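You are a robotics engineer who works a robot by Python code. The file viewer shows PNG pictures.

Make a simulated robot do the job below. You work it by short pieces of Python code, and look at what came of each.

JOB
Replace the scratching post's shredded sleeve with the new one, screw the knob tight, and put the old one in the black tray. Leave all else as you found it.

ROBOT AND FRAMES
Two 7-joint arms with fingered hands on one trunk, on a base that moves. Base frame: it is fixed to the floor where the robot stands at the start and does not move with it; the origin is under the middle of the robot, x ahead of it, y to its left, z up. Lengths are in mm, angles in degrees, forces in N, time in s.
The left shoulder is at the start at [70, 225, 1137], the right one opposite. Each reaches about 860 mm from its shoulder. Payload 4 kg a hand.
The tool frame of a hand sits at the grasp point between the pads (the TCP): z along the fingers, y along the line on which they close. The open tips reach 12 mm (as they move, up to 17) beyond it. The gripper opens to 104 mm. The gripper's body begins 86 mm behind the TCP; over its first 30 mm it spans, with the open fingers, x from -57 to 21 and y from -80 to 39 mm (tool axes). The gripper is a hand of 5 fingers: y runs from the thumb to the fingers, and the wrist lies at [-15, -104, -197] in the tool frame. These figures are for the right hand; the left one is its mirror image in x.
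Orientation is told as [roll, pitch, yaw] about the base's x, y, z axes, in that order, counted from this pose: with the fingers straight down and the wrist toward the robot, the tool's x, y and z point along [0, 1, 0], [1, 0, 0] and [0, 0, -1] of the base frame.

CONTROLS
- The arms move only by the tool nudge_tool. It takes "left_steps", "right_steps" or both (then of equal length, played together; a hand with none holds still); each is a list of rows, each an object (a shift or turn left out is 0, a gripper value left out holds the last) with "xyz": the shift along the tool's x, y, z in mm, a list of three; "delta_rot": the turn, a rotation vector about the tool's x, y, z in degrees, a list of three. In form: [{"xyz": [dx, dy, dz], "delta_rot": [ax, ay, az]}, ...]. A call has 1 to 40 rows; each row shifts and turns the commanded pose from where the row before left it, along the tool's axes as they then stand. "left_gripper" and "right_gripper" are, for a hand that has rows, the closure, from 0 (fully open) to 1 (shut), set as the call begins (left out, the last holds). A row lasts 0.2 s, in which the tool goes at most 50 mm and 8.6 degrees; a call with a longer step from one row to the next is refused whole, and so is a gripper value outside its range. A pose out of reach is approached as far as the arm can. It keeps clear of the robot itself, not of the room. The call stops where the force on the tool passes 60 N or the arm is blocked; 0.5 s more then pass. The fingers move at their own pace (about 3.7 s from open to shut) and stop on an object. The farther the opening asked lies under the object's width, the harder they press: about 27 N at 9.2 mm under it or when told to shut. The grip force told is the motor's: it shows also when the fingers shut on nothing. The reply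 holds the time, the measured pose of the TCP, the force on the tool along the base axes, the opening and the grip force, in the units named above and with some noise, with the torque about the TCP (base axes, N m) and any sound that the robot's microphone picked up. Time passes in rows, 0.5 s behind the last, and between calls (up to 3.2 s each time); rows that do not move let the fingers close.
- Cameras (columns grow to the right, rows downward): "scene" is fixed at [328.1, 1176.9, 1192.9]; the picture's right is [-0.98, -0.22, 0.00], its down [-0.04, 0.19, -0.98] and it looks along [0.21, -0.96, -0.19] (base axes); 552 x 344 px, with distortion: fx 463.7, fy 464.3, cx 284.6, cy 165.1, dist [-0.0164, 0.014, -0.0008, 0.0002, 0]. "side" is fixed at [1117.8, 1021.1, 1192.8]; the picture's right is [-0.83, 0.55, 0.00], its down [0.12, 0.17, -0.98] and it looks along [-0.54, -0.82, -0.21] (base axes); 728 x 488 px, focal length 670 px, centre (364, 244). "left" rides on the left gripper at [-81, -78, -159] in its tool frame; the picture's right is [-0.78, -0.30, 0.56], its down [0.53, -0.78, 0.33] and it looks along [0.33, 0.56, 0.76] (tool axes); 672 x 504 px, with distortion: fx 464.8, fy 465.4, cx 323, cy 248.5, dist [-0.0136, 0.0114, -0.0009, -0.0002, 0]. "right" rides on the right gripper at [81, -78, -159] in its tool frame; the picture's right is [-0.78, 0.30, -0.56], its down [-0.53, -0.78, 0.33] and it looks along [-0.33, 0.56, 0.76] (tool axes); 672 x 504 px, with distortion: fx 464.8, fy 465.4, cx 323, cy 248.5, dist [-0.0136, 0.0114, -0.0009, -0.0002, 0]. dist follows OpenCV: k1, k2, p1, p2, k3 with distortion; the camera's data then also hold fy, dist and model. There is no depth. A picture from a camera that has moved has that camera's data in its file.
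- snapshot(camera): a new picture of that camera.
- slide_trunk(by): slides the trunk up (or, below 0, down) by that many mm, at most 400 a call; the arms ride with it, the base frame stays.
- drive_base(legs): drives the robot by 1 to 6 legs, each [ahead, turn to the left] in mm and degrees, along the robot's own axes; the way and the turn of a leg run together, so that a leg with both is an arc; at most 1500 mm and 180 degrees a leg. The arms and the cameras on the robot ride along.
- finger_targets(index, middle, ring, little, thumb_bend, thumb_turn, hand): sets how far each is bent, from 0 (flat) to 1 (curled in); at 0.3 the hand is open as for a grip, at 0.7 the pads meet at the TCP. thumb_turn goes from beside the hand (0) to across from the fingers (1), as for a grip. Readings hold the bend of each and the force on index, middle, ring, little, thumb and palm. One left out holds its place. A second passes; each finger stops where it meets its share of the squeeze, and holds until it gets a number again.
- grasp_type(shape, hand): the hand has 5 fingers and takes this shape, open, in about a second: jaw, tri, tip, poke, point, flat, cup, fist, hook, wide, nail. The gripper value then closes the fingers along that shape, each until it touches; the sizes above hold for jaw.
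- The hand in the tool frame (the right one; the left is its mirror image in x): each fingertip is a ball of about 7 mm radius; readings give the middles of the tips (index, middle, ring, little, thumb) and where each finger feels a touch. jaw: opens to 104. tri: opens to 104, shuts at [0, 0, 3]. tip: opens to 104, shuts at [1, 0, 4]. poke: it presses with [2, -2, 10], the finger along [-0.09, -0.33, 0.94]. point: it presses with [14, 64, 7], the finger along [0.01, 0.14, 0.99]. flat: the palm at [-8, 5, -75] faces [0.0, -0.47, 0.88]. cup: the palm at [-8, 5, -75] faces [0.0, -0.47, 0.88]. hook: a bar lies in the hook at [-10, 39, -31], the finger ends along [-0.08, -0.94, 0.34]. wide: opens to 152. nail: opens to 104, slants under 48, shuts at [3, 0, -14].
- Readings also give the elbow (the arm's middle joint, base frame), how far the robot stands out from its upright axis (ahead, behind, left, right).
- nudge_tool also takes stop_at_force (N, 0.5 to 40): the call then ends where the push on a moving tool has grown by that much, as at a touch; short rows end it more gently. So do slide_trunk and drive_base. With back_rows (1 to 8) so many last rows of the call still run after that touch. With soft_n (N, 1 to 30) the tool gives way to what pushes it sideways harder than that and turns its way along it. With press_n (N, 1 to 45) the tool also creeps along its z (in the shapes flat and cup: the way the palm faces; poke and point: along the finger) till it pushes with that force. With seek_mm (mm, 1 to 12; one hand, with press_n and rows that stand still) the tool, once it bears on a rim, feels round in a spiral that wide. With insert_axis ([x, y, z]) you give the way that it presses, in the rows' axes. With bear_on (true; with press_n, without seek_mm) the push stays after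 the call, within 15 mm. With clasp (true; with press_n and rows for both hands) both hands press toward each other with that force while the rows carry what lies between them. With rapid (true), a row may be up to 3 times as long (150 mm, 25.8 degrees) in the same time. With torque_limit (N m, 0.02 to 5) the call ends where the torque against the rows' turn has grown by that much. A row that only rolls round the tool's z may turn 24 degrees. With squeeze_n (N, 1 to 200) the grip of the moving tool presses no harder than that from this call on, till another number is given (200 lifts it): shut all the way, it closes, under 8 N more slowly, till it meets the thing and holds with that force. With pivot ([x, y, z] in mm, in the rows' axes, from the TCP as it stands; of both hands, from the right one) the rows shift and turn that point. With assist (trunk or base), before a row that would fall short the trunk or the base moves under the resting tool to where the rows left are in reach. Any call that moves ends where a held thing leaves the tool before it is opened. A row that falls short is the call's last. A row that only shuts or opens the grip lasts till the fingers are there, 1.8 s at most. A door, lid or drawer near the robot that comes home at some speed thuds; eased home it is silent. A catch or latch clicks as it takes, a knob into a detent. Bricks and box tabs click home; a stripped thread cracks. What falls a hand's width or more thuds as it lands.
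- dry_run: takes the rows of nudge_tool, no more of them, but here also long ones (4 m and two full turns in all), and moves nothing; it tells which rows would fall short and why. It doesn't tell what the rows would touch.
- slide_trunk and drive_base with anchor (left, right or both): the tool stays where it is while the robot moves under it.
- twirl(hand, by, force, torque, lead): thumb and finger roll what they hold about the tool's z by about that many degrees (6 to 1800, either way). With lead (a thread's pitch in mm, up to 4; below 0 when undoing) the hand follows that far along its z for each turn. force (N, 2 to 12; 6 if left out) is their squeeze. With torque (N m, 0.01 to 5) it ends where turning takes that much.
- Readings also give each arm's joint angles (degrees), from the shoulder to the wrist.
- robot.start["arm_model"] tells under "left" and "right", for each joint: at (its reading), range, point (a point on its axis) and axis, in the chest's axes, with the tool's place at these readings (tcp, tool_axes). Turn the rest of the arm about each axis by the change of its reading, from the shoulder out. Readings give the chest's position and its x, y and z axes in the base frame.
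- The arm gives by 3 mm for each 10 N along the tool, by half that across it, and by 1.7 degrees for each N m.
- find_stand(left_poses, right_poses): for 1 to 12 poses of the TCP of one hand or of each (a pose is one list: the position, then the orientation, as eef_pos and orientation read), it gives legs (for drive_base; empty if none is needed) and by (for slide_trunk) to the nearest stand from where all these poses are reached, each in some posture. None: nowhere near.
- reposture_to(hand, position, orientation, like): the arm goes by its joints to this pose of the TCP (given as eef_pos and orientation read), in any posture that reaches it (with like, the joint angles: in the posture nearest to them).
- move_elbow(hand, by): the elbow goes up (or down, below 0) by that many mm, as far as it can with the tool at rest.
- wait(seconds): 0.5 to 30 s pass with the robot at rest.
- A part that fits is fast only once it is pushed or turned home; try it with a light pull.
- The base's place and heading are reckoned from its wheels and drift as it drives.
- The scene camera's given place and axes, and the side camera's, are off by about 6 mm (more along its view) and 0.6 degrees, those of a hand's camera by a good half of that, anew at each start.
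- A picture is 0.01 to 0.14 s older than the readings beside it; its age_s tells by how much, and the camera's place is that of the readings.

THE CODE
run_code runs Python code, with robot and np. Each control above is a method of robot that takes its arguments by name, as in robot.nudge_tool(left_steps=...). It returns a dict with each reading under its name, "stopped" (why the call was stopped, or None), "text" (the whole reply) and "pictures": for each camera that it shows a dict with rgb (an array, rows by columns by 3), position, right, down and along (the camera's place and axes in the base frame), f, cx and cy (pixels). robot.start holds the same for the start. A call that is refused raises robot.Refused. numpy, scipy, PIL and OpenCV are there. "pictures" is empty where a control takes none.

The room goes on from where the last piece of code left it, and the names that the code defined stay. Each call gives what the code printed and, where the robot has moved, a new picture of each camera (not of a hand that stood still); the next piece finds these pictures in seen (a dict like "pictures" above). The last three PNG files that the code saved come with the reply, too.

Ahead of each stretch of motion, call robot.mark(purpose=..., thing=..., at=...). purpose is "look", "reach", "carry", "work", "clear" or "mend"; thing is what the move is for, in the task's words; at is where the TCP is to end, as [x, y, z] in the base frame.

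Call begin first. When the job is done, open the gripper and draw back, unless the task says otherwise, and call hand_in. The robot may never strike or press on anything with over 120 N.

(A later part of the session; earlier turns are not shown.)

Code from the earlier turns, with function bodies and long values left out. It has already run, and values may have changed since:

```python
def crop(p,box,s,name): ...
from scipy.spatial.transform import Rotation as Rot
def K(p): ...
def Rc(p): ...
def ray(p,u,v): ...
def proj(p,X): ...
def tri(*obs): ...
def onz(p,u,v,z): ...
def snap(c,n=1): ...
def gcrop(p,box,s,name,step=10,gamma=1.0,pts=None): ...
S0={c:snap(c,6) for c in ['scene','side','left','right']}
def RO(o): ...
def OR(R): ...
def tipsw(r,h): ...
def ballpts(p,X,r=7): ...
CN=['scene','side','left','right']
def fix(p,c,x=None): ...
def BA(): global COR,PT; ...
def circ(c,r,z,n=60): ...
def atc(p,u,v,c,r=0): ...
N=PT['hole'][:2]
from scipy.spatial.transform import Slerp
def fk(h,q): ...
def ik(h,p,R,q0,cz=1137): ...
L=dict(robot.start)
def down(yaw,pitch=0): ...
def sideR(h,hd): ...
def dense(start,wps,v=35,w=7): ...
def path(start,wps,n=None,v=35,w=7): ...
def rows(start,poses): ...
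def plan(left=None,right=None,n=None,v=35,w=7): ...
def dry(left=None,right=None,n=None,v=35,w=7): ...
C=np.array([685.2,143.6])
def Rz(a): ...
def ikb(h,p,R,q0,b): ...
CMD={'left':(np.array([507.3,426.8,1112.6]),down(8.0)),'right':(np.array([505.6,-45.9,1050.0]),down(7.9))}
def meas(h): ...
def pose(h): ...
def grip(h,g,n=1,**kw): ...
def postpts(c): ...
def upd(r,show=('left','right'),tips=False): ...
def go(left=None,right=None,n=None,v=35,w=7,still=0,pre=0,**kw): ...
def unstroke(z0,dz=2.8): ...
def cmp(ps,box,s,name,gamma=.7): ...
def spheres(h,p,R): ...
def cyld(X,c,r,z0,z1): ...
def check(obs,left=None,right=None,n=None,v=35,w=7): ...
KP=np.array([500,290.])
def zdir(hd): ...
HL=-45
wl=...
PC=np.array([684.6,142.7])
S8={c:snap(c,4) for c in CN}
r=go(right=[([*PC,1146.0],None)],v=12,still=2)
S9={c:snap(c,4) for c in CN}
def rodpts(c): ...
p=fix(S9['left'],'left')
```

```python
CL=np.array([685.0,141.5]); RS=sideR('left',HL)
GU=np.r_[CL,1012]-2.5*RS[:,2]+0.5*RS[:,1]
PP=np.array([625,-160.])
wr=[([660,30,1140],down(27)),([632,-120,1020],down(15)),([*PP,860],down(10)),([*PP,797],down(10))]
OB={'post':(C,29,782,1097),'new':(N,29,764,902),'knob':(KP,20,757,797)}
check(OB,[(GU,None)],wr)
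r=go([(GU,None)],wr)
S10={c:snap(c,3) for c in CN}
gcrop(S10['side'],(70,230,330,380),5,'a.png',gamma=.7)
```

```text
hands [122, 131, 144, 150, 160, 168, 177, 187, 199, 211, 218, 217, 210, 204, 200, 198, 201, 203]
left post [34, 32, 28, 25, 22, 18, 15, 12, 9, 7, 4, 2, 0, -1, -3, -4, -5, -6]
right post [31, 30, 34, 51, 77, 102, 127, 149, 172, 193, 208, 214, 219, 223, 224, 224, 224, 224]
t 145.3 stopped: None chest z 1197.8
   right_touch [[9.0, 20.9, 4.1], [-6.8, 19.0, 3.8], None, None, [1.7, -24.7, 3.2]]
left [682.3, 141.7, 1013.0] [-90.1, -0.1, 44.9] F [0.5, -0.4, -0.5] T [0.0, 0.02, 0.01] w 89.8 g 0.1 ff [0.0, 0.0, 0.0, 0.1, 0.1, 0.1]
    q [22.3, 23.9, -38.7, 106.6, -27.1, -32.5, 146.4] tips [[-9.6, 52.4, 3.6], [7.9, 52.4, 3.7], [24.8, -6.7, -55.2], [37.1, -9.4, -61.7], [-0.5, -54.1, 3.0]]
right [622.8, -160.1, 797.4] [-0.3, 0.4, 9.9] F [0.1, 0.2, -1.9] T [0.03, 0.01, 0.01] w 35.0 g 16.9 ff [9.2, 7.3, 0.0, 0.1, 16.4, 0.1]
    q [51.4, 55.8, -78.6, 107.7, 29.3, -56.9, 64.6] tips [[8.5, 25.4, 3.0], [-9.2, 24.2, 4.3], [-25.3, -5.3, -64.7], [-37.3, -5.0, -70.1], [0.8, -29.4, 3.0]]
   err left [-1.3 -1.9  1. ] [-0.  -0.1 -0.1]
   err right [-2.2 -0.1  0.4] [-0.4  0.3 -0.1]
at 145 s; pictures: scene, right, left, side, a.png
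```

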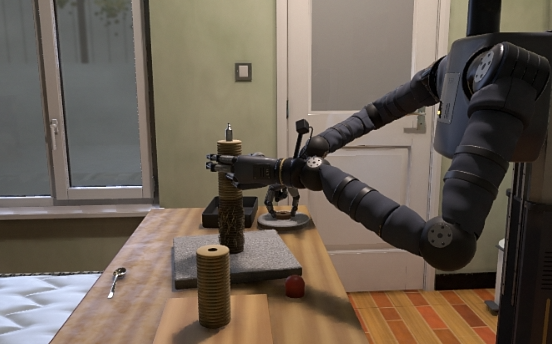

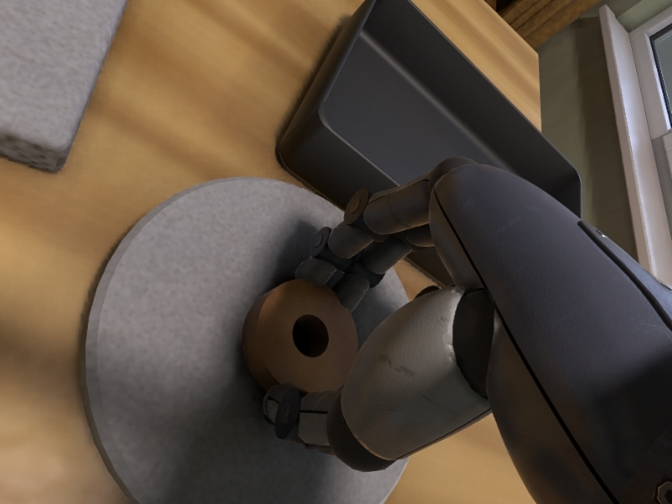

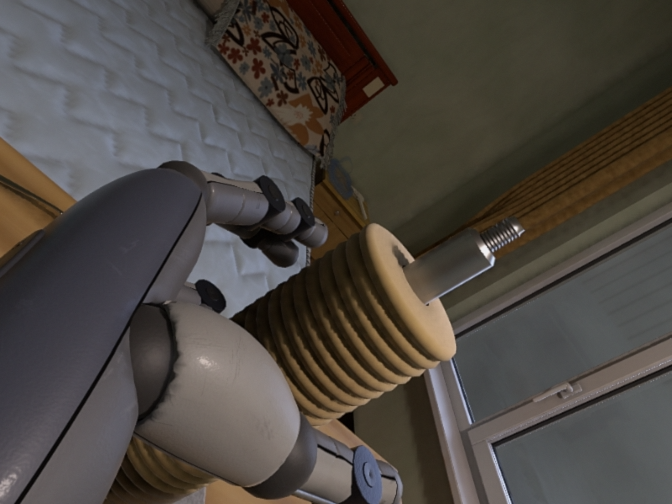

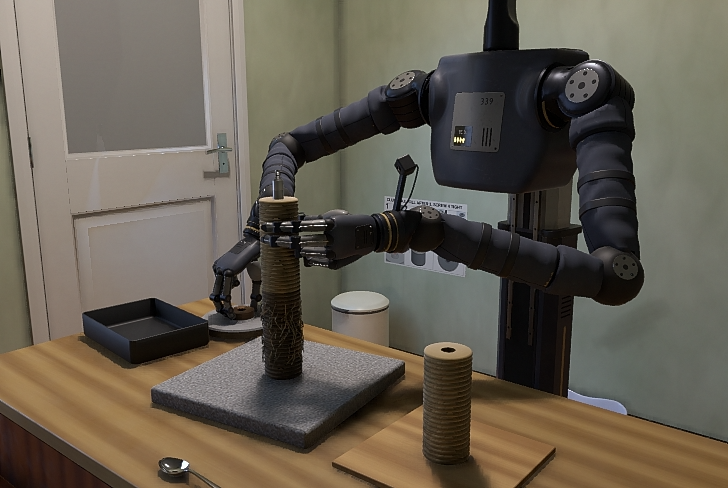

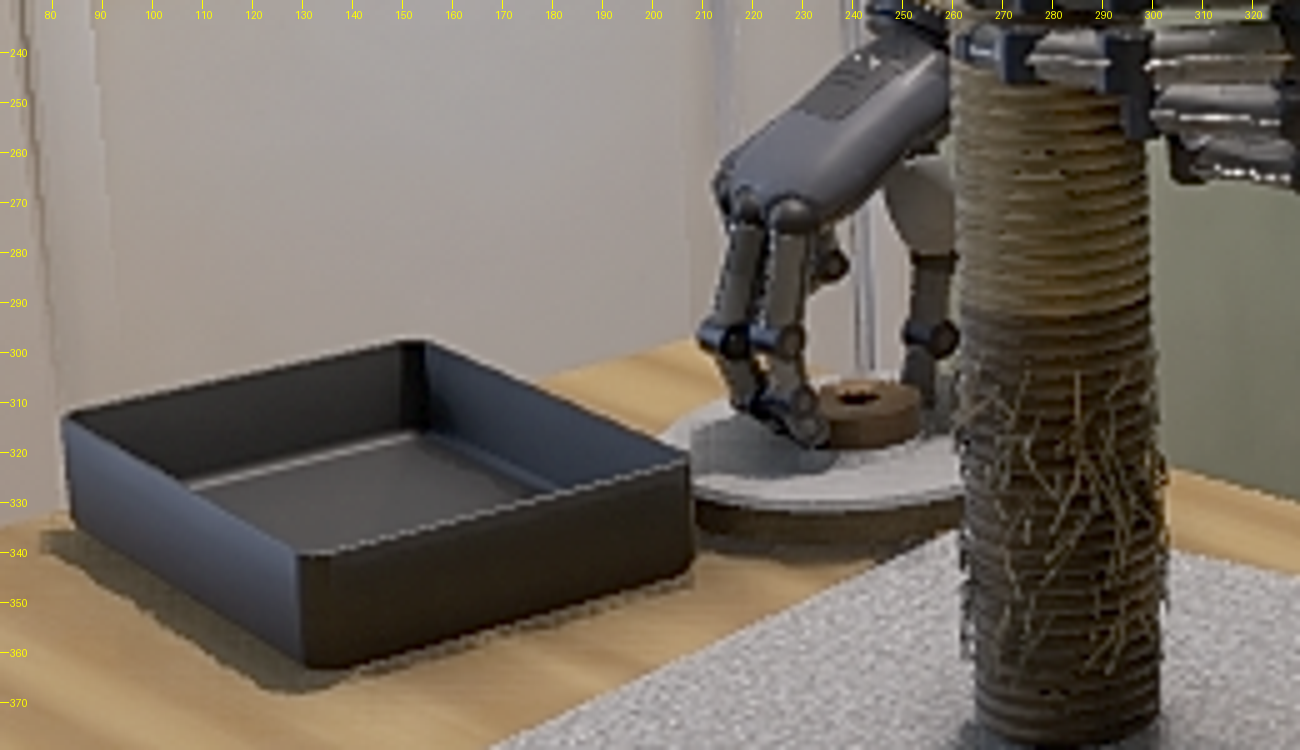

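```python
r=go(right=[([*PP,783],None)],n=7,stop_at_force=3)
if r['stopped']:
    PPOSE=(np.array([*PP,L['right_eef_pos'][2]]),down(10)); CMD['right']=PPOSE
    robot.mark(purpose='reach',thing='upper sleeve',at=[round(x) for x in GU])
    z=[{'xyz':[0,0,0]}]*4
    r=upd(robot.nudge_tool(left_steps=z,right_steps=z,left_gripper=0.61,right_gripper=0.35))
S11={c:snap(c,3) for c in CN}
```

```text
t 147.0 stopped: stopped in row 6 (right hand): the force on the tool changed by as much as was asked; the commanded pose now lies on the row's line, as far along as the tool got chest z 1197.7
   right_touch [[8.8, 21.1, 3.9], [-6.7, 19.2, 3.9], None, None, [1.3, -25.6, 2.5]]
   stopped in row 6 (right hand) the force on the tool changed by as much as was asked; the commanded pose now lies on the row's line, as far along as the tool got
right [624.7, -160.7, 789.7] [-0.2, 0.4, 9.9] F [0.9, -0.2, -1.2] T [0.04, -0.04, 0.0] w 35.3 g 18.1 ff [9.8, 8.2, 0.1, 0.0, 17.5, 0.0]
    q [50.4, 55.3, -78.5, 106.9, 28.2, -56.2, 65.1] tips [[8.5, 25.4, 3.0], [-9.2, 24.2, 4.3], [-25.3, -5.3, -64.7], [-37.3, -5.0, -70.1], [0.8, -29.4, 3.0]]
t 149.1 stopped: None chest z 1197.8
   left_mean force [0.89, 0.86, 0.42]
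   left_touch [[-8.8, 28.8, 3.4], [9.4, 29.3, 4.4], None, None, [0.0, -26.6, 3.0]]
   right_mean force [0.04, -0.05, -0.06]
left [681.4, 142.7, 1015.0] [-90.3, -0.1, 44.9] F [1.6, 1.5, 0.4] T [0.05, 0.01, 0.02] w 46.8 g 17.2 ff [9.5, 9.7, 0.0, 0.1, 16.5, 0.1]
    q [22.4, 23.9, -38.7, 106.5, -27.1, -32.5, 146.4] tips [[-9.4, 33.6, 3.8], [9.1, 33.5, 3.6], [25.0, -5.9, -65.2], [36.7, -5.8, -70.3], [0.2, -31.1, 2.9]]
right [624.4, -160.5, 789.4] [-0.3, 0.3, 9.9] F [0.1, -0.3, -0.1] T [0.03, 0.0, 0.0] w 69.8 g 0.1 ff [0.0, 0.0, 0.0, 0.0, 0.0, 0.0]
    q [50.4, 55.3, -78.6, 106.9, 28.3, -56.3, 65.0] tips [[8.9, 41.6, 3.9], [-9.6, 41.5, 4.2], [-25.1, -7.5, -55.1], [-37.5, -7.8, -62.4], [0.2, -42.4, 2.9]]
at 149 s; pictures: scene, right, left, side
```

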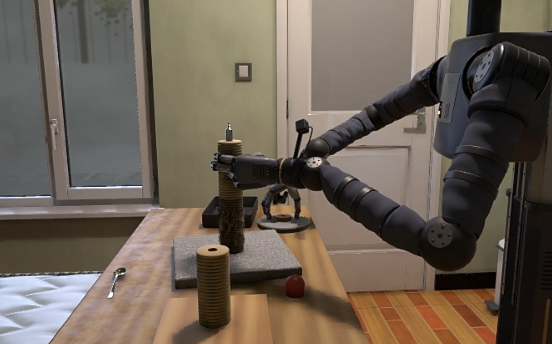

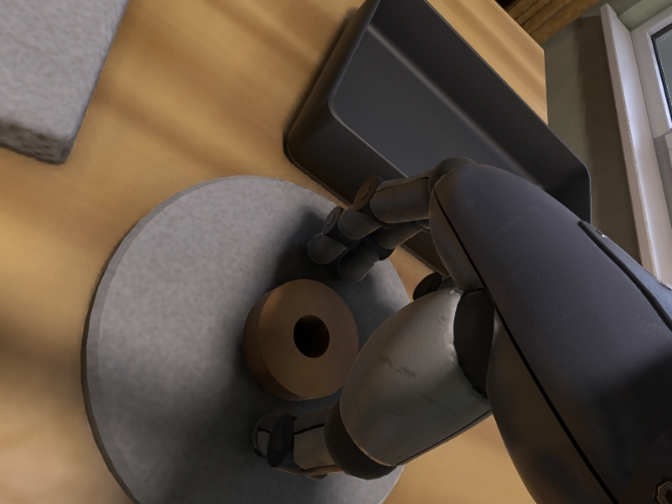

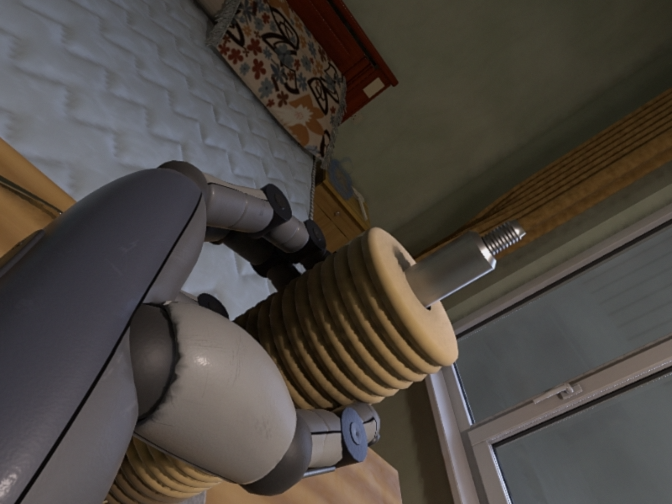

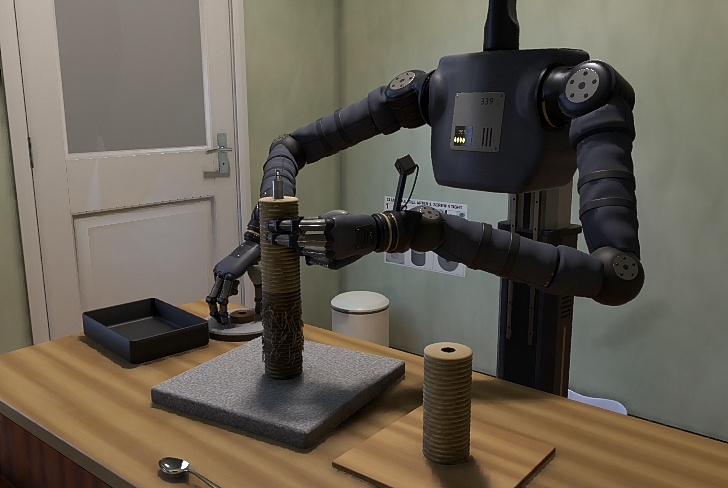

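```python
HR=62; RR=sideR('right',HR); CR=np.array([685.2,142.4])
def mixR(A,B,t): return Slerp([0,1],Rot.from_matrix([A,B]))(t).as_matrix()
GO=np.r_[CR,860]-2.5*RR[:,2]+0.3*RR[:,1]
wr1=[([*PP,835],down(10)),([632,-65,885],mixR(down(10),RR,.55))]
wr2=[(GO-110*RR[:,2]+[0,0,10],RR),(GO-70*RR[:,2],RR)]
dry(right=wr1+wr2+[(GO,None),(GO+[0,0,330],None)])
robot.mark(purpose='carry',thing='upper sleeve',at=[600,610,851])
UT=GU+[0.4,0.4,192]
r=go([(UT,None)],wr1,n=20,stop_at_force=8,still=2)
S12={c:snap(c,4) for c in CN}
gcrop(S12['side'],(225,50,345,200),7,'a.png',gamma=.7)
gcrop(S12['scene'],(195,45,275,145),10,'b.png',gamma=.7)
```

```text
30 rows: right hand would fall short: row 19, 29, 30 (row 19: the arm would meet the robot's body; short by 7.0 mm and 0.0 degrees; another posture of the arm reaches the last pose; with assist the robot looks for a place from which the rows are in reach)
right fingertips at the last pose, as now bent (base frame): [[722.0, 124.0, 1198.0], [722.0, 124.0, 1180.0], [652.0, 95.0, 1164.0], [648.0, 89.0, 1152.0], [649.0, 163.0, 1189.0]]
t 158.0 stopped: None chest z 1198.1
   left_mean force [0.32, 0.36, -1.8]
   left_touch [[-7.7, 28.0, 3.9], [9.5, 28.0, 4.3], None, None, [0.1, -27.7, 3.6]]
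   right_mean force [0.32, 0.44, -0.04]
left [681.1, 139.9, 1204.5] [-90.1, -0.1, 44.9] F [0.1, -0.3, -1.5] T [0.0, 0.0, 0.02] w 47.2 g 19.0 ff [9.5, 10.0, 0.0, 0.0, 19.5, 0.0]
    q [47.5, 27.1, -39.9, 118.5, 1.2, -58.6, 134.5] tips [[-8.3, 32.5, 4.3], [9.2, 32.4, 4.3], [25.5, -4.1, -66.7], [36.7, -5.8, -70.3], [0.1, -32.8, 2.9]]
right [632.7, -63.7, 885.0] [49.5, -7.4, -11.1] F [-0.1, -0.1, 0.8] T [0.02, 0.02, -0.03] w 69.8 g 0.1 ff [0.0, 0.0, 0.1, 0.0, 0.0, 0.0]
    q [27.7, 54.7, -54.5, 114.5, 5.8, -33.5, 111.6] tips [[7.8, 41.6, 4.0], [-9.6, 41.5, 4.2], [-25.1, -7.5, -55.1], [-37.5, -7.8, -62.4], [0.2, -42.4, 2.9]]
   err left [-2.9 -4.1  0.5] [-0.  -0.1 -0.1]
   err right [0.7 1.3 0. ] [-0.   0.5  0. ]
at 158 s; pictures: scene, right, left, side, a.png, b.png
```

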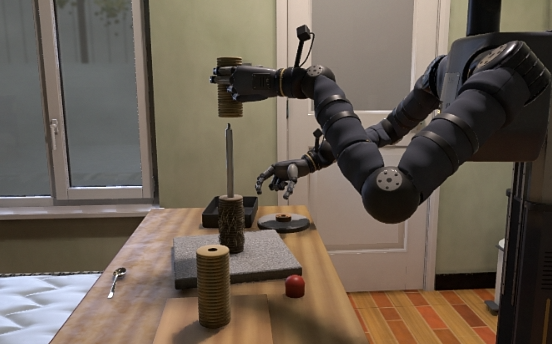

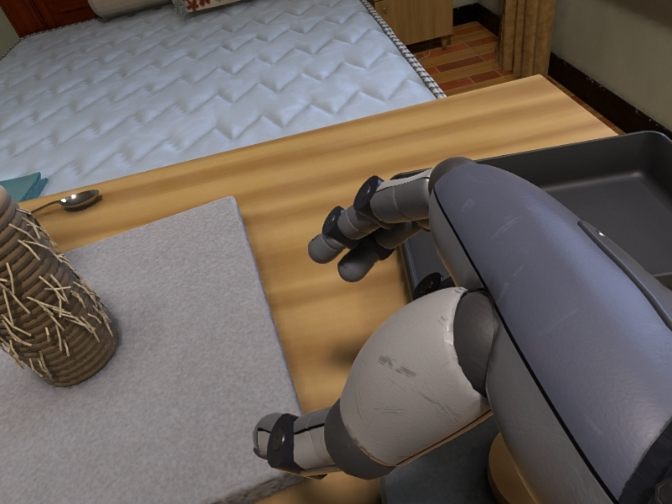

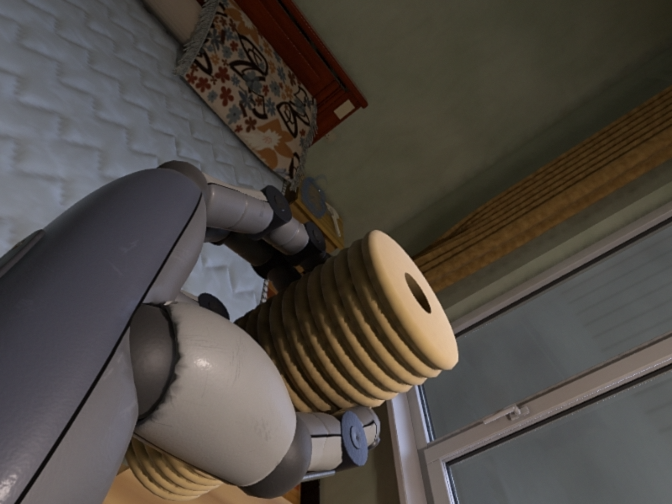

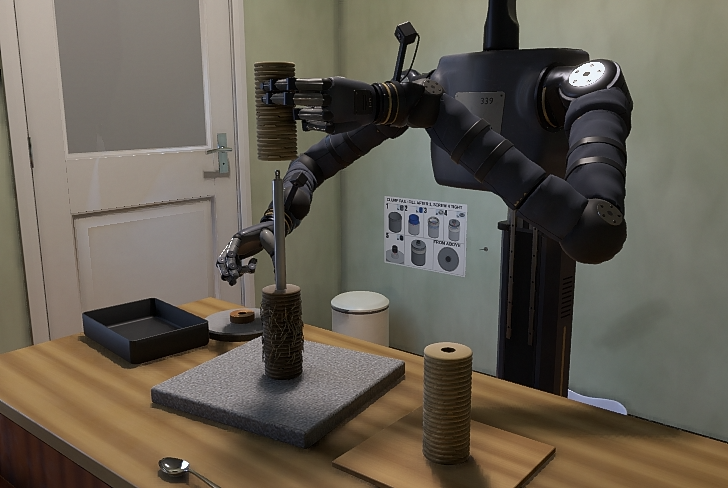

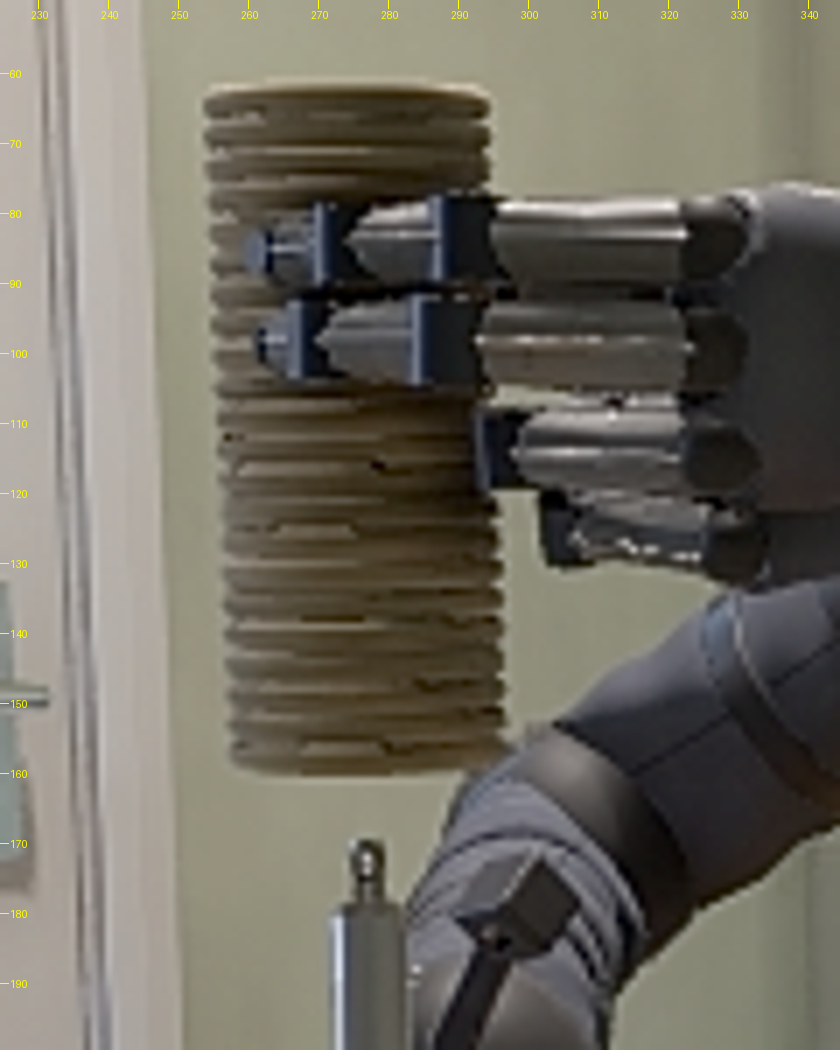

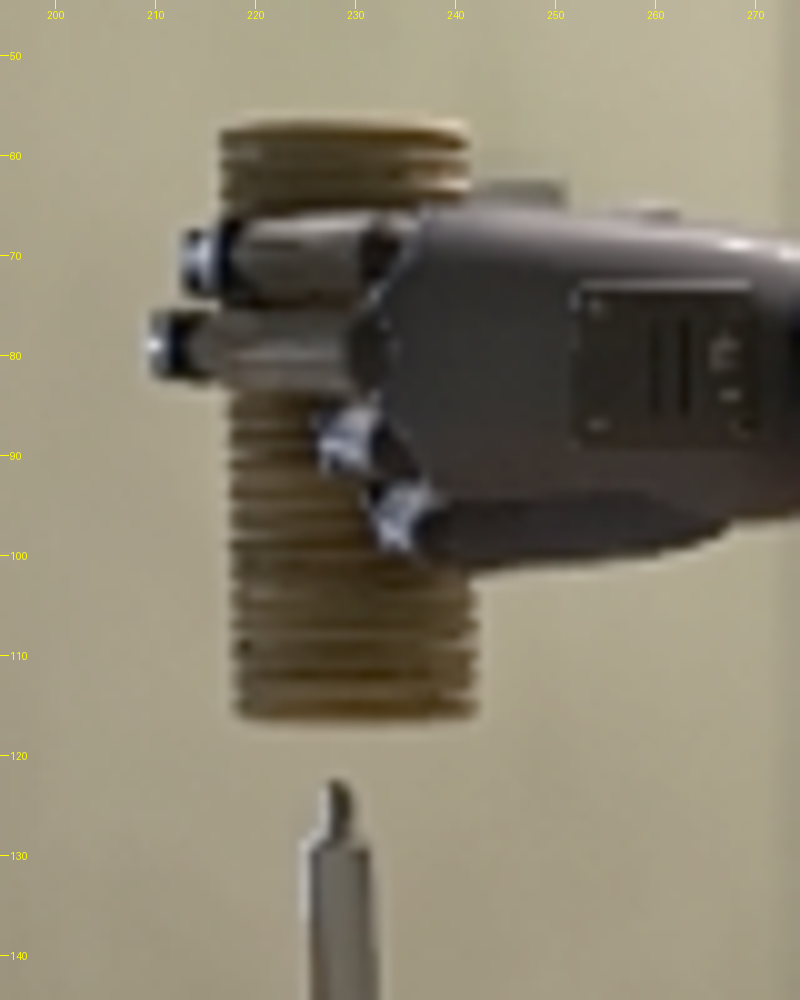

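```python
CMD['left']=(CMD['left'][0]+[-1.8,-2.2,0.8],CMD['left'][1])
UP=np.array([590,598.]); RU=sideR('left',-12)
wl=[([655,320,1185],sideR('left',-35)),([598,570,1020],sideR('left',-16)),([*UP,910],RU),([*UP,861],RU)]
OB={'old':(C,31,782,919),'rod':(C,8,782,1097),'new':(N,29,764,902),'knob':(KP,20,757,797),'plat':(PP,80,757,790)}
check(OB,wl,wr2); r=dry(wl,wr2)
if 'every row' in r['text']:
    r=go(wl,wr2,right_gripper=0.12)
    r=go(left=[([*UP,846],None)],n=8,stop_at_force=3)
S13={c:snap(c,3) for c in CN}
```

```text
hands [276, 296, 323, 350, 376, 402, 425, 436, 445, 454, 462, 468, 474, 477, 478, 471, 463, 453, 442, 435, 431]
left rod [67, 80, 102, 112, 129, 150, 174, 198, 224, 250, 276, 302, 328, 351, 370, 384, 395, 402, 403, 403, 403]
left new [302, 288, 270, 254, 239, 228, 218, 207, 195, 182, 171, 161, 153, 146, 126, 105, 88, 76, 72, 72, 72]
right old [167, 166, 163, 159, 155, 150, 145, 140, 133, 127, 120, 113, 105, 97, 89, 81, 73, 60, 49, 41, 37]
right rod [190, 189, 186, 182, 178, 173, 168, 163, 156, 150, 143, 136, 128, 120, 112, 104, 96, 83, 72, 64, 60]
right plat [61, 60, 58, 57, 56, 55, 54, 54, 54, 50, 48, 46, 43, 38, 34, 32, 33, 38, 45, 49, 51]
21 rows: every row is in reach
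left fingertips at the last pose, as now bent (base frame): [[602.0, 629.0, 868.0], [602.0, 629.0, 851.0], [526.0, 609.0, 835.0], [521.0, 607.0, 823.0], [587.0, 566.0, 860.0]]
right fingertips at the last pose, as now bent (base frame): [[689.0, 62.0, 867.0], [689.0, 62.0, 850.0], [619.0, 32.0, 835.0], [614.0, 27.0, 823.0], [615.0, 100.0, 859.0]]
t 162.8 stopped: None chest z 1197.4
   left_touch [[-8.7, 28.5, 4.4], [9.3, 28.7, 3.2], None, None, [0.9, -28.5, 3.0]]
left [590.3, 600.7, 859.4] [-90.3, -0.2, 78.0] F [0.5, -0.6, -1.5] T [0.0, 0.01, -0.01] w 47.2 g 19.2 ff [9.1, 10.1, 0.0, 0.0, 19.2, 0.1]
    q [2.1, 22.8, 18.6, 73.3, -21.4, 9.3, 131.9] tips [[-8.6, 32.4, 4.3], [7.9, 32.2, 4.5], [25.5, -4.1, -66.7], [36.7, -5.8, -70.3], [1.2, -32.9, 3.4]]
right [650.7, 78.4, 861.2] [89.5, 0.2, -27.9] F [0.0, -0.8, -0.5] T [-0.03, 0.01, 0.04] w 94.0 g 0.1 ff [0.0, 0.0, 0.0, 0.1, 0.0, 0.0]
    q [0.4, -3.3, -17.2, 88.4, -40.6, -0.2, 127.4] tips [[8.8, 53.2, 3.6], [-8.6, 52.8, 5.1], [-25.1, -7.5, -55.1], [-37.5, -7.8, -62.4], [0.3, -53.6, 3.4]]
   err left [ 0.3  2.7 -1.6] [ 0.1 -0.3 -0. ]
   err right [-0.7  0.2  1.2] [-0.3  0.4  0.1]
t 164.6 stopped: stopped in row 6 (left hand): the force on the tool changed by as much as was asked; the commanded pose now lies on the row's line, as far along as the tool got chest z 1197.4
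   left_touch [[-8.7, 28.5, 3.5], [7.8, 28.0, 2.3], None, None, [-0.1, -28.2, 2.6]]
   stopped in row 6 (left hand) the force on the tool changed by as much as was asked; the commanded pose now lies on the row's line, as far along as the tool got
left [589.6, 600.0, 852.9] [-90.3, -0.2, 78.1] F [-0.3, 0.7, 0.5] T [0.0, -0.03, -0.01] w 47.2 g 19.0 ff [9.3, 9.7, 0.1, 0.0, 18.6, 0.1]
    q [2.5, 22.1, 19.0, 72.0, -21.4, 10.4, 131.1] tips [[-8.6, 32.4, 4.3], [7.9, 32.2, 4.5], [25.5, -4.1, -66.7], [36.7, -5.8, -70.3], [-0.2, -33.2, 3.1]]
at 165 s; pictures: scene, right, left, side
```

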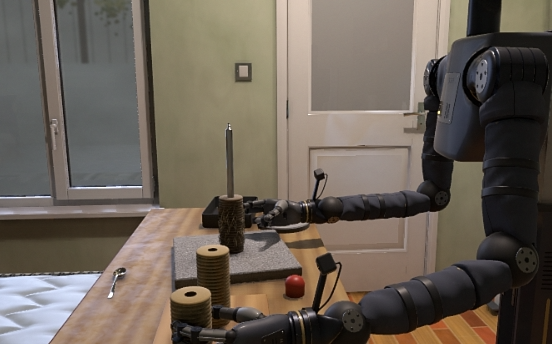

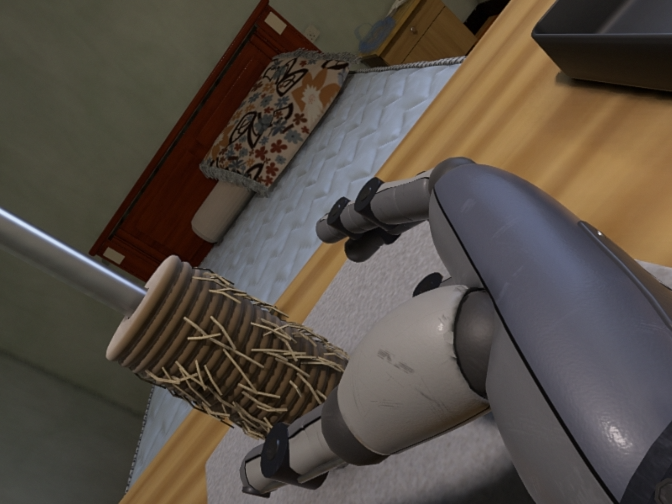

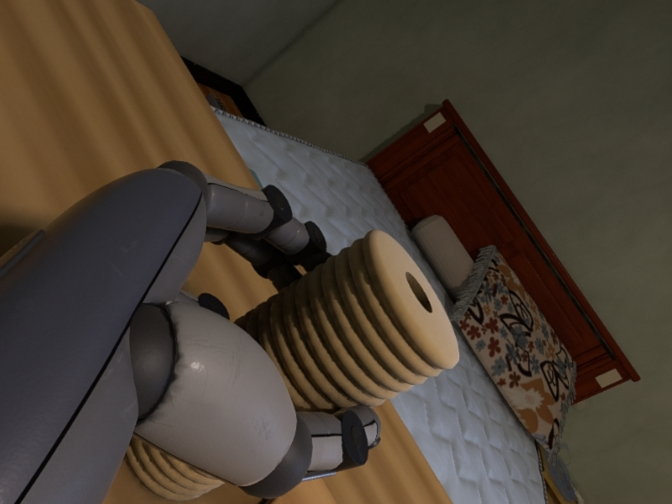

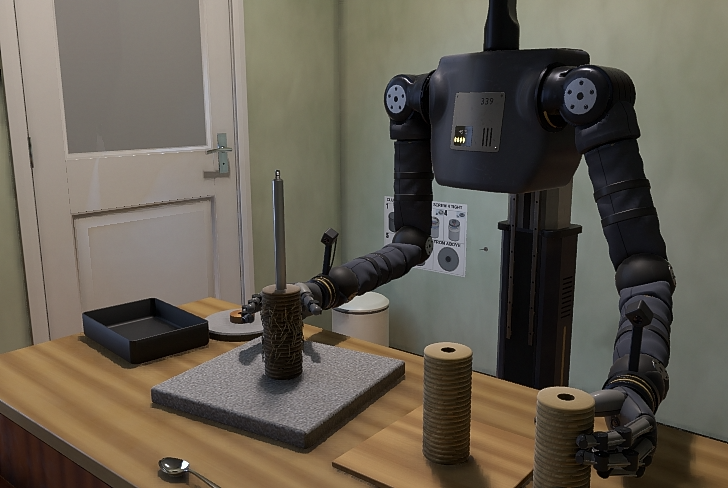

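```python
UPOSE=(np.array([590,600,852.8]),RU); CMD['left']=UPOSE
p=fix(S13['right'],'right')
gcrop(p,(0,190,400,504),3,'a.png',gamma=.7,step=20,pts=proj(p,np.vstack([circ(CR,28.5,916.5),circ(CR,8,920,16),circ(CR,8,965,16)])))
cmp([S0['side'],S13['side']],(140,340,420,460),2.5,'b.png')
HN=-20; RN=sideR('left',HN); NL=np.array([615.8,443.8])
GN=np.r_[NL,860]-2.5*RN[:,2]
wl=[(UPOSE[0]-68*RU[:,2]+[0,0,3],RU),([515,545,860],sideR('left',-16)),(GN-70*RN[:,2],RN)]
OB['up']=(UP+[2.5,1.5],29,757,895)
check(OB,wl,[(GO,None)],v=25); dry(wl+[(GN,None)],[(GO,None),(GO+[0,0,330],None)])
```

```text
hands [435, 437, 440, 434, 406, 379, 351, 323, 294, 273, 263]
left new [80, 92, 108, 117, 104, 91, 81, 69, 56, 45, 36]
left up [0, 9, 24, 34, 23, 18, 20, 25, 31, 37, 38]
right old [35, 30, 24, 18, 13, 8, 4, 0, -2, -4, -5]
right rod [58, 53, 47, 41, 36, 31, 27, 23, 20, 18, 17]
right plat [52, 56, 60, 65, 70, 76, 81, 85, 90, 93, 95]
14 rows: right hand would fall short: row 12, 13, 14 (row 12: joint 5 at its end (1 is at the shoulder); short by 14.0 mm and 0.0 degrees; another posture of the arm reaches the last pose; with assist the robot looks for a place from which the rows are in reach)
left fingertips at the last pose, as now bent (base frame): [[629.0, 472.0, 870.0], [629.0, 472.0, 853.0], [551.0, 462.0, 835.0], [546.0, 462.0, 823.0], [605.0, 411.0, 861.0]]
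right fingertips at the last pose, as now bent (base frame): [[734.0, 121.0, 1200.0], [734.0, 120.0, 1182.0], [653.0, 96.0, 1166.0], [649.0, 90.0, 1154.0], [639.0, 170.0, 1191.0]]
at 165 s; pictures: scene, side, a.png, b.png
```

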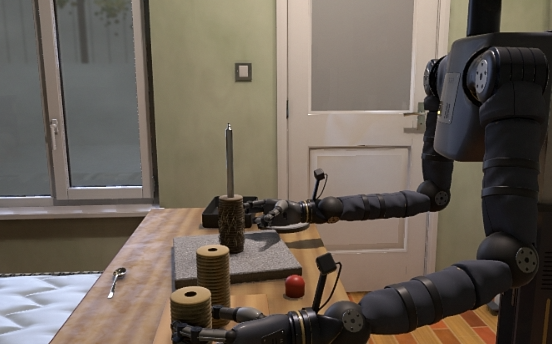

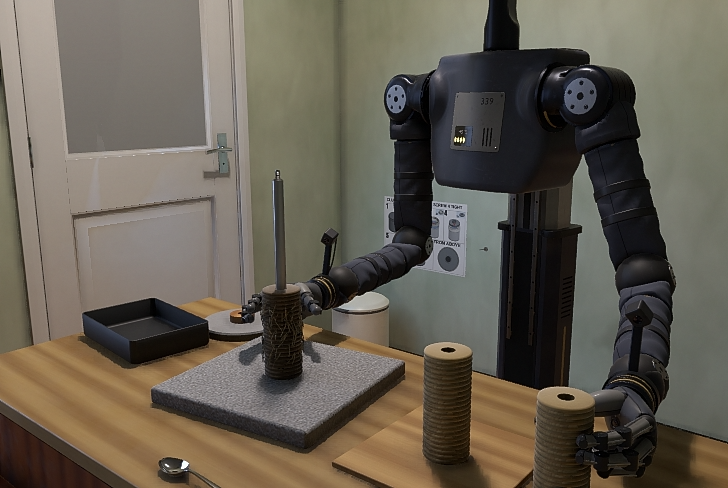

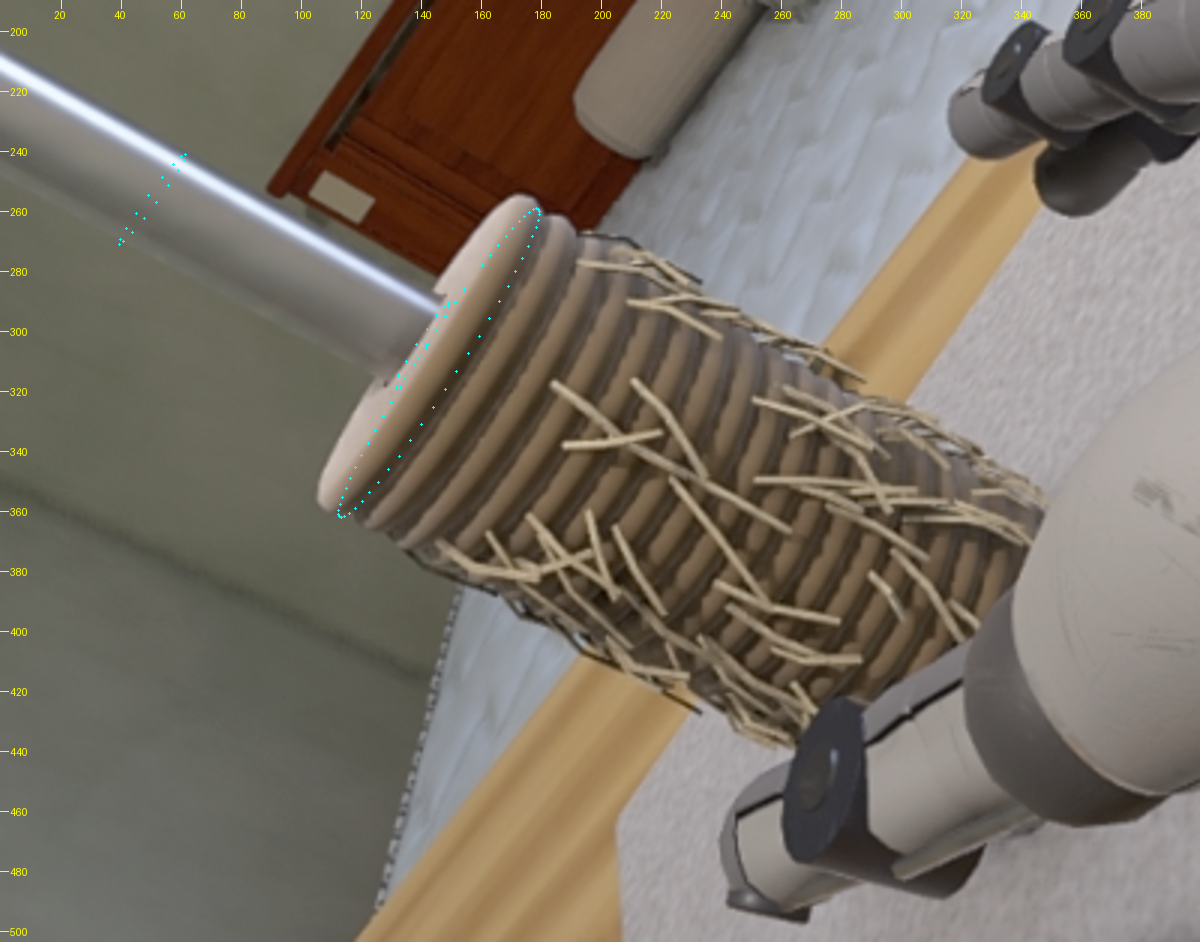

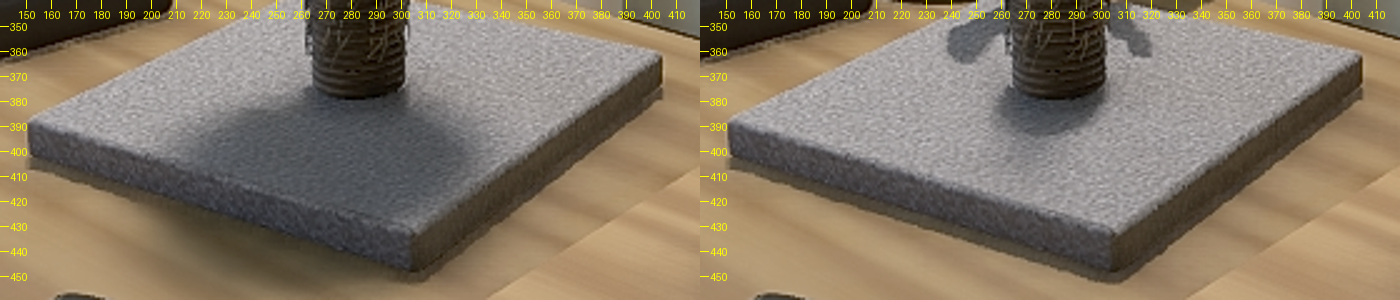

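```python
for hr in (62,57,52,47):
    R_=sideR('right',hr); G_=np.r_[CR,862]-2.5*R_[:,2]
    print(hr,end=' '); pl=plan(right=[(G_,R_)],n=8)['right_steps']+rows((G_,R_),path((G_,R_),[(G_+[0,0,330],None)],n=20))
    print(robot.dry_run(right_steps=pl)['text'].split('\n')[0])
```

```text
62 right hand would fall short: row 25, 26, 27 (row 25: joint 5 at its end (1 is at the shoulder); short by 15.0 mm and 0.0 degrees; another posture of the arm reaches the last pose; with assist the robot looks for a place from which the rows are in reach)
57 every row is in reach
52 every row is in reach
47 right hand would fall short: row 7 (row 7: the arm would meet the robot's body; short by 8.0 mm and 2.0 degrees; another posture of the arm reaches the last pose; with assist the robot looks for a place from which the rows are in reach)
at 165 s; pictures: scene, side
```

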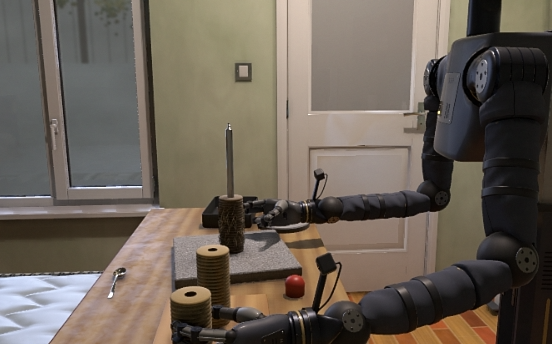

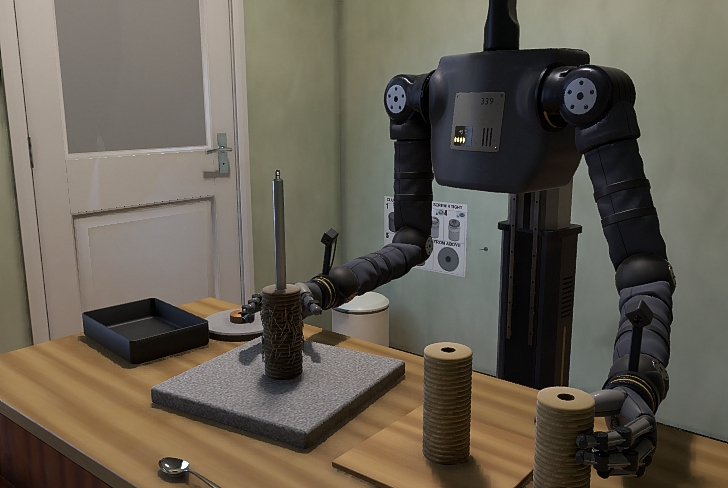

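```python
HR=55; RR=sideR('right',HR); CR=np.array([685.6,142.2]); GO=np.r_[CR,861]-2.5*RR[:,2]
robot.mark(purpose='clear',thing='upper sleeve',at=[523,614,856])
r=grip('left',0.14)
robot.mark(purpose='reach',thing='shredded sleeve and new sleeve',at=[round(x) for x in GO])
r=go(wl,[(GO,RR)],v=25)
S14={c:snap(c,3) for c in CN}
p=fix(S14['left'],'left')
gcrop(p,(250,240,580,504),3.5,'a.png',gamma=.7,step=20,pts=proj(p,np.vstack([circ(NL,28.5,900),circ(NL,8.6,902.5,16)])))
dry(right=[(GO+[0,0,330],None)],n=24)
```

```text
t 166.1 stopped: None chest z 1197.4
   left_mean force [0.12, 0.14, -0.24]
left [589.7, 599.9, 852.9] [-90.3, -0.2, 78.0] F [0.0, 0.0, 0.6] T [0.01, -0.03, 0.0] w 91.3 g 0.0 ff [0.0, 0.1, 0.0, 0.0, 0.1, 0.0]
    q [2.5, 22.1, 19.0, 72.1, -21.4, 10.4, 131.1] tips [[-8.9, 52.6, 4.5], [8.7, 50.9, 4.4], [24.7, -6.5, -57.6], [36.7, -7.8, -62.7], [-0.3, -53.2, 3.3]]
t 169.8 stopped: stopped in row 6 (right hand): the arm was blocked (arm near the robot's body); the commanded pose is now the measured one chest z 1195.3
   stops so far 1
   stopped in row 6 (right hand) the arm was blocked (arm near the robot's body); the commanded pose is now the measured one
left [524.8, 605.4, 856.1] [-90.0, 0.0, 77.1] F [0.0, 0.0, -0.1] T [0.02, 0.0, 0.0] w 91.3 g 0.1 ff [0.0, 0.0, 0.0, 0.1, 0.0, 0.0]
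    q [-9.8, 25.0, 22.2, 81.3, -18.3, 11.1, 134.7] tips [[-8.9, 52.6, 4.5], [8.7, 50.9, 4.4], [25.3, -6.7, -55.9], [36.8, -7.6, -62.4], [-0.3, -53.2, 3.3]]
right [660.9, 98.6, 861.8] [89.1, 0.0, -30.3] F [-0.3, -0.2, 0.2] T [0.05, -0.01, -0.02] w 94.0 g 0.1 ff [0.1, 0.0, 0.0, 0.0, 0.0, 0.1]
    q [4.4, -1.5, -24.4, 85.5, -83.6, -9.6, 173.6] tips [[8.8, 53.2, 3.6], [-8.6, 52.8, 5.1], [-25.1, -7.5, -55.1], [-37.5, -7.8, -62.4], [0.3, -53.6, 3.4]]
24 rows: every row is in reach
right fingertips at the last pose, as now bent (base frame): [[734.0, 116.0, 1200.0], [733.0, 116.0, 1182.0], [652.0, 95.0, 1167.0], [647.0, 89.0, 1155.0], [641.0, 169.0, 1191.0]]
at 170 s; pictures: scene, right, left, side, a.png
```

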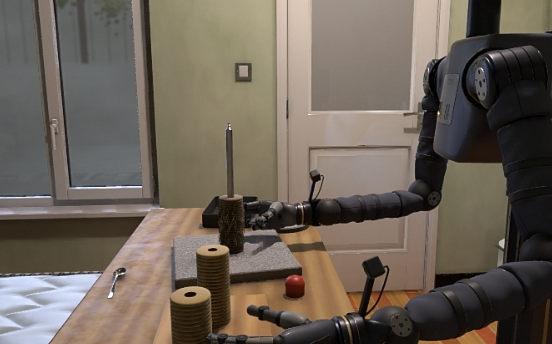

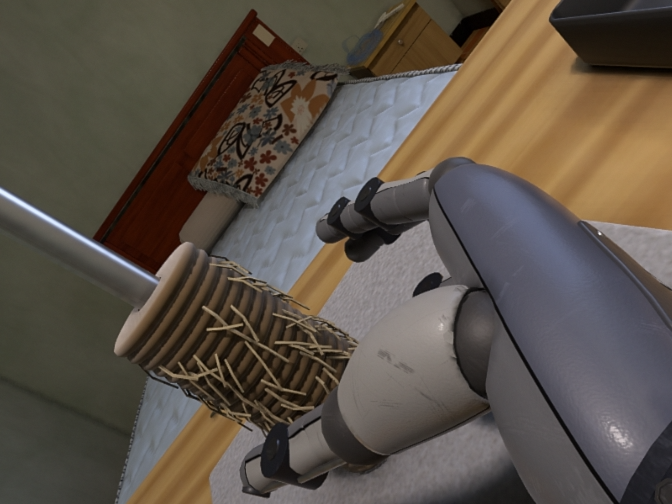

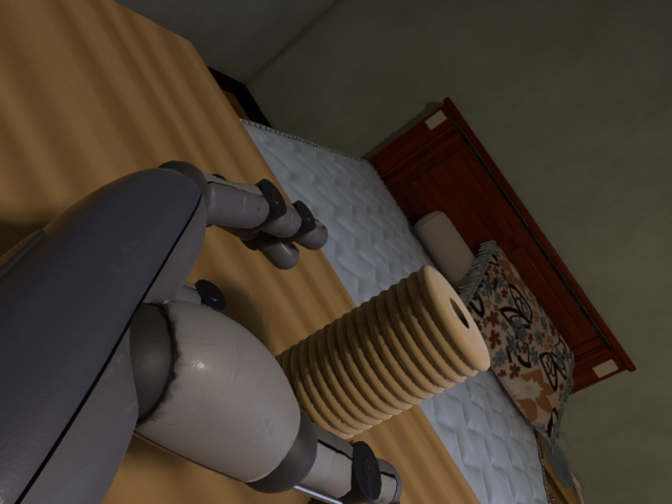

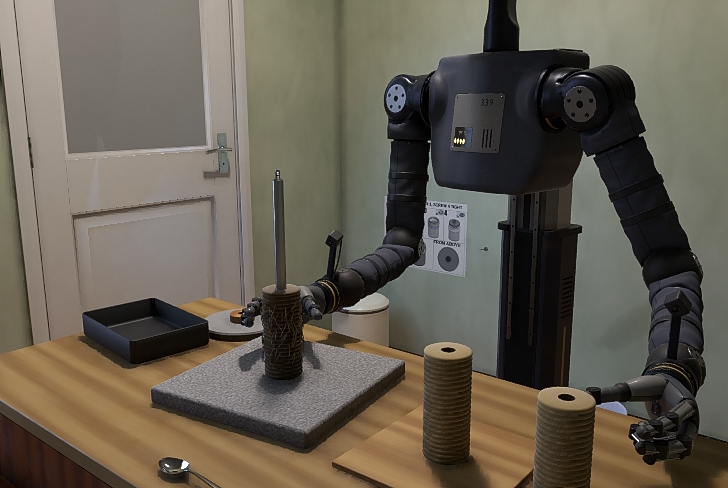

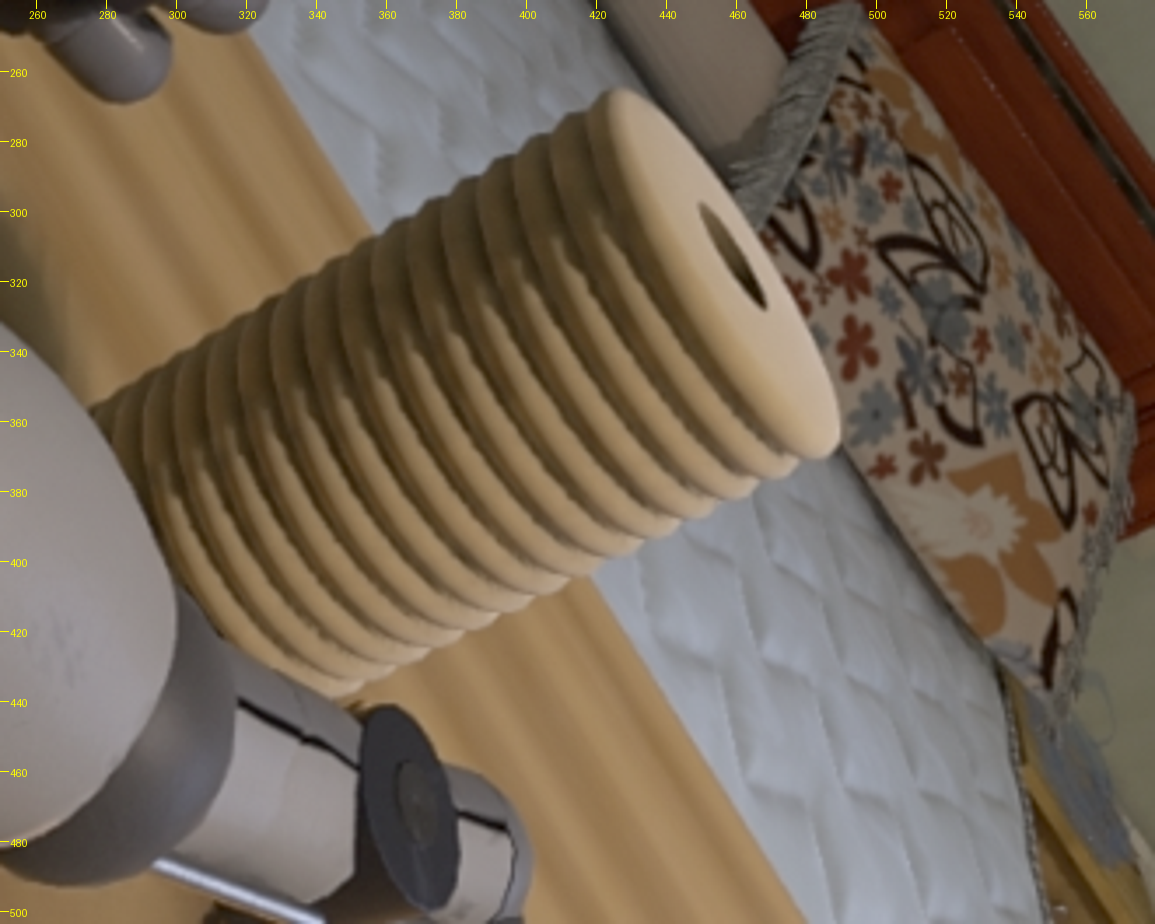

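```python
def sideP(h,hd,pit):
    R=sideR(h,hd); z=R[:,2]; ax=np.cross([0,0,1.],z)
    return Rot.from_rotvec(ax*np.radians(pit)).as_matrix()@R
def simq(h,wps,n=12):
    b=(68,5,7.95,L['chest position'][2]); q=np.array(L[h+'_joint angles'])
    for i,(p_,R_) in enumerate(path(pose(h),wps,n=n*3)):
        q,e,J=ikb(h,p_,R_,q,b)
        if i%3==2: print('   ',p_.round(),q.round(),round(e,1),J[3].round())
for hr,pit in ((70,12),(78,14)):
    R_=sideP('right',hr,pit); G_=np.r_[CR,860]-2.5*R_[:,2]; print(hr,pit,R_[:,2].round(2))
    pl=plan(right=[(G_,R_)],n=8)['right_steps']+rows((G_,R_),path((G_,R_),[(G_+[0,0,330],None)],n=20))
    print(robot.dry_run(right_steps=pl)['text'].split('\n')[0])
    simq('right',[(G_,R_)],4); simq('right',[(G_,R_),(G_+[0,0,330],None)],6)
    check(OB,None,[(G_,R_)],n=8)
```

```text
70 12 [ 0.33  0.92 -0.21]
every row is in reach
    [666. 107. 862.] [  8.   3. -30.  85. -68. -14. 163.] 0.0 [ 234. -207.  871.]
    [673. 119. 861.] [ 15.   8. -38.  85. -55. -18. 157.] 0.0 [ 270. -230.  881.]
    [680. 131. 861.] [ 21.  12. -45.  83. -44. -21. 152.] 0.0 [ 303. -244.  895.]
    [685. 140. 861.] [ 25.  14. -50.  82. -38. -22. 150.] 0.0 [ 325. -250.  907.]
    [681. 134. 861.] [ 19.  10. -43.  82. -49. -20. 154.] 0.0 [ 296. -233.  891.]
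    [685. 140. 913.] [ 31.  18. -55.  91. -26. -31. 145.] 0.0 [ 352. -270.  927.]
    [685. 140. 988.] [ 39.  21. -57. 100. -14. -41. 139.] 0.0 [ 385. -283.  957.]
    [ 685.  140. 1063.] [ 47.  22. -57. 106.  -3. -50. 135.] 0.0 [ 417. -285.  991.]
    [ 685.  140. 1138.] [ 56.  22. -55. 109.   7. -58. 132.] 0.0 [ 445. -278. 1029.]
    [ 685.  140. 1191.] [ 62.  21. -53. 109.  13. -63. 129.] 0.0 [ 463. -271. 1060.]
hands [427, 424, 419, 415, 410, 406, 403, 401]
right old [17, 13, 7, 2, 0, -2, -3, -3]
right rod [40, 36, 30, 25, 22, 20, 19, 19]
right plat [71, 75, 79, 83, 86, 90, 91, 92]
78 14 [ 0.2   0.95 -0.24]
every row is in reach
    [666. 107. 862.] [ 10.   5. -32.  85. -65. -14. 163.] 0.0 [ 243. -218.  873.]
    [673. 119. 861.] [ 18.  13. -43.  84. -50. -17. 157.] 0.0 [ 290. -252.  891.]
    [680. 131. 861.] [ 27.  18. -53.  83. -38. -18. 154.] 0.0 [ 334. -271.  916.]
    [685. 140. 861.] [ 33.  20. -60.  81. -30. -17. 153.] 0.0 [ 363. -279.  937.]
    [677. 126. 861.] [ 19.  12. -43.  83. -50. -17. 158.] 0.0 [ 296. -246.  893.]
    [685. 140. 888.] [ 37.  23. -63.  85. -25. -22. 152.] 0.0 [ 378. -291.  954.]
    [685. 140. 969.] [ 48.  28. -69.  96. -10. -31. 148.] 0.0 [ 415. -312. 1001.]
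    [ 685.  140. 1051.] [ 59.  30. -71. 103.   3. -39. 144.] 0.0 [ 443. -321. 1050.]
    [ 685.  140. 1133.] [ 70.  31. -70. 106.  16. -45. 140.] 0.0 [ 464. -323. 1101.]
    [ 685.  140. 1191.] [ 77.  31. -69. 106.  25. -49. 137.] 0.0 [ 474. -320. 1138.]
hands [427, 424, 421, 417, 414, 410, 408, 407]
right old [17, 12, 6, 1, -2, -3, -3, -3]
right rod [40, 35, 29, 24, 20, 19, 19, 19]
right plat [71, 73, 75, 76, 76, 76, 77, 77]
at 170 s; pictures: scene, side
```

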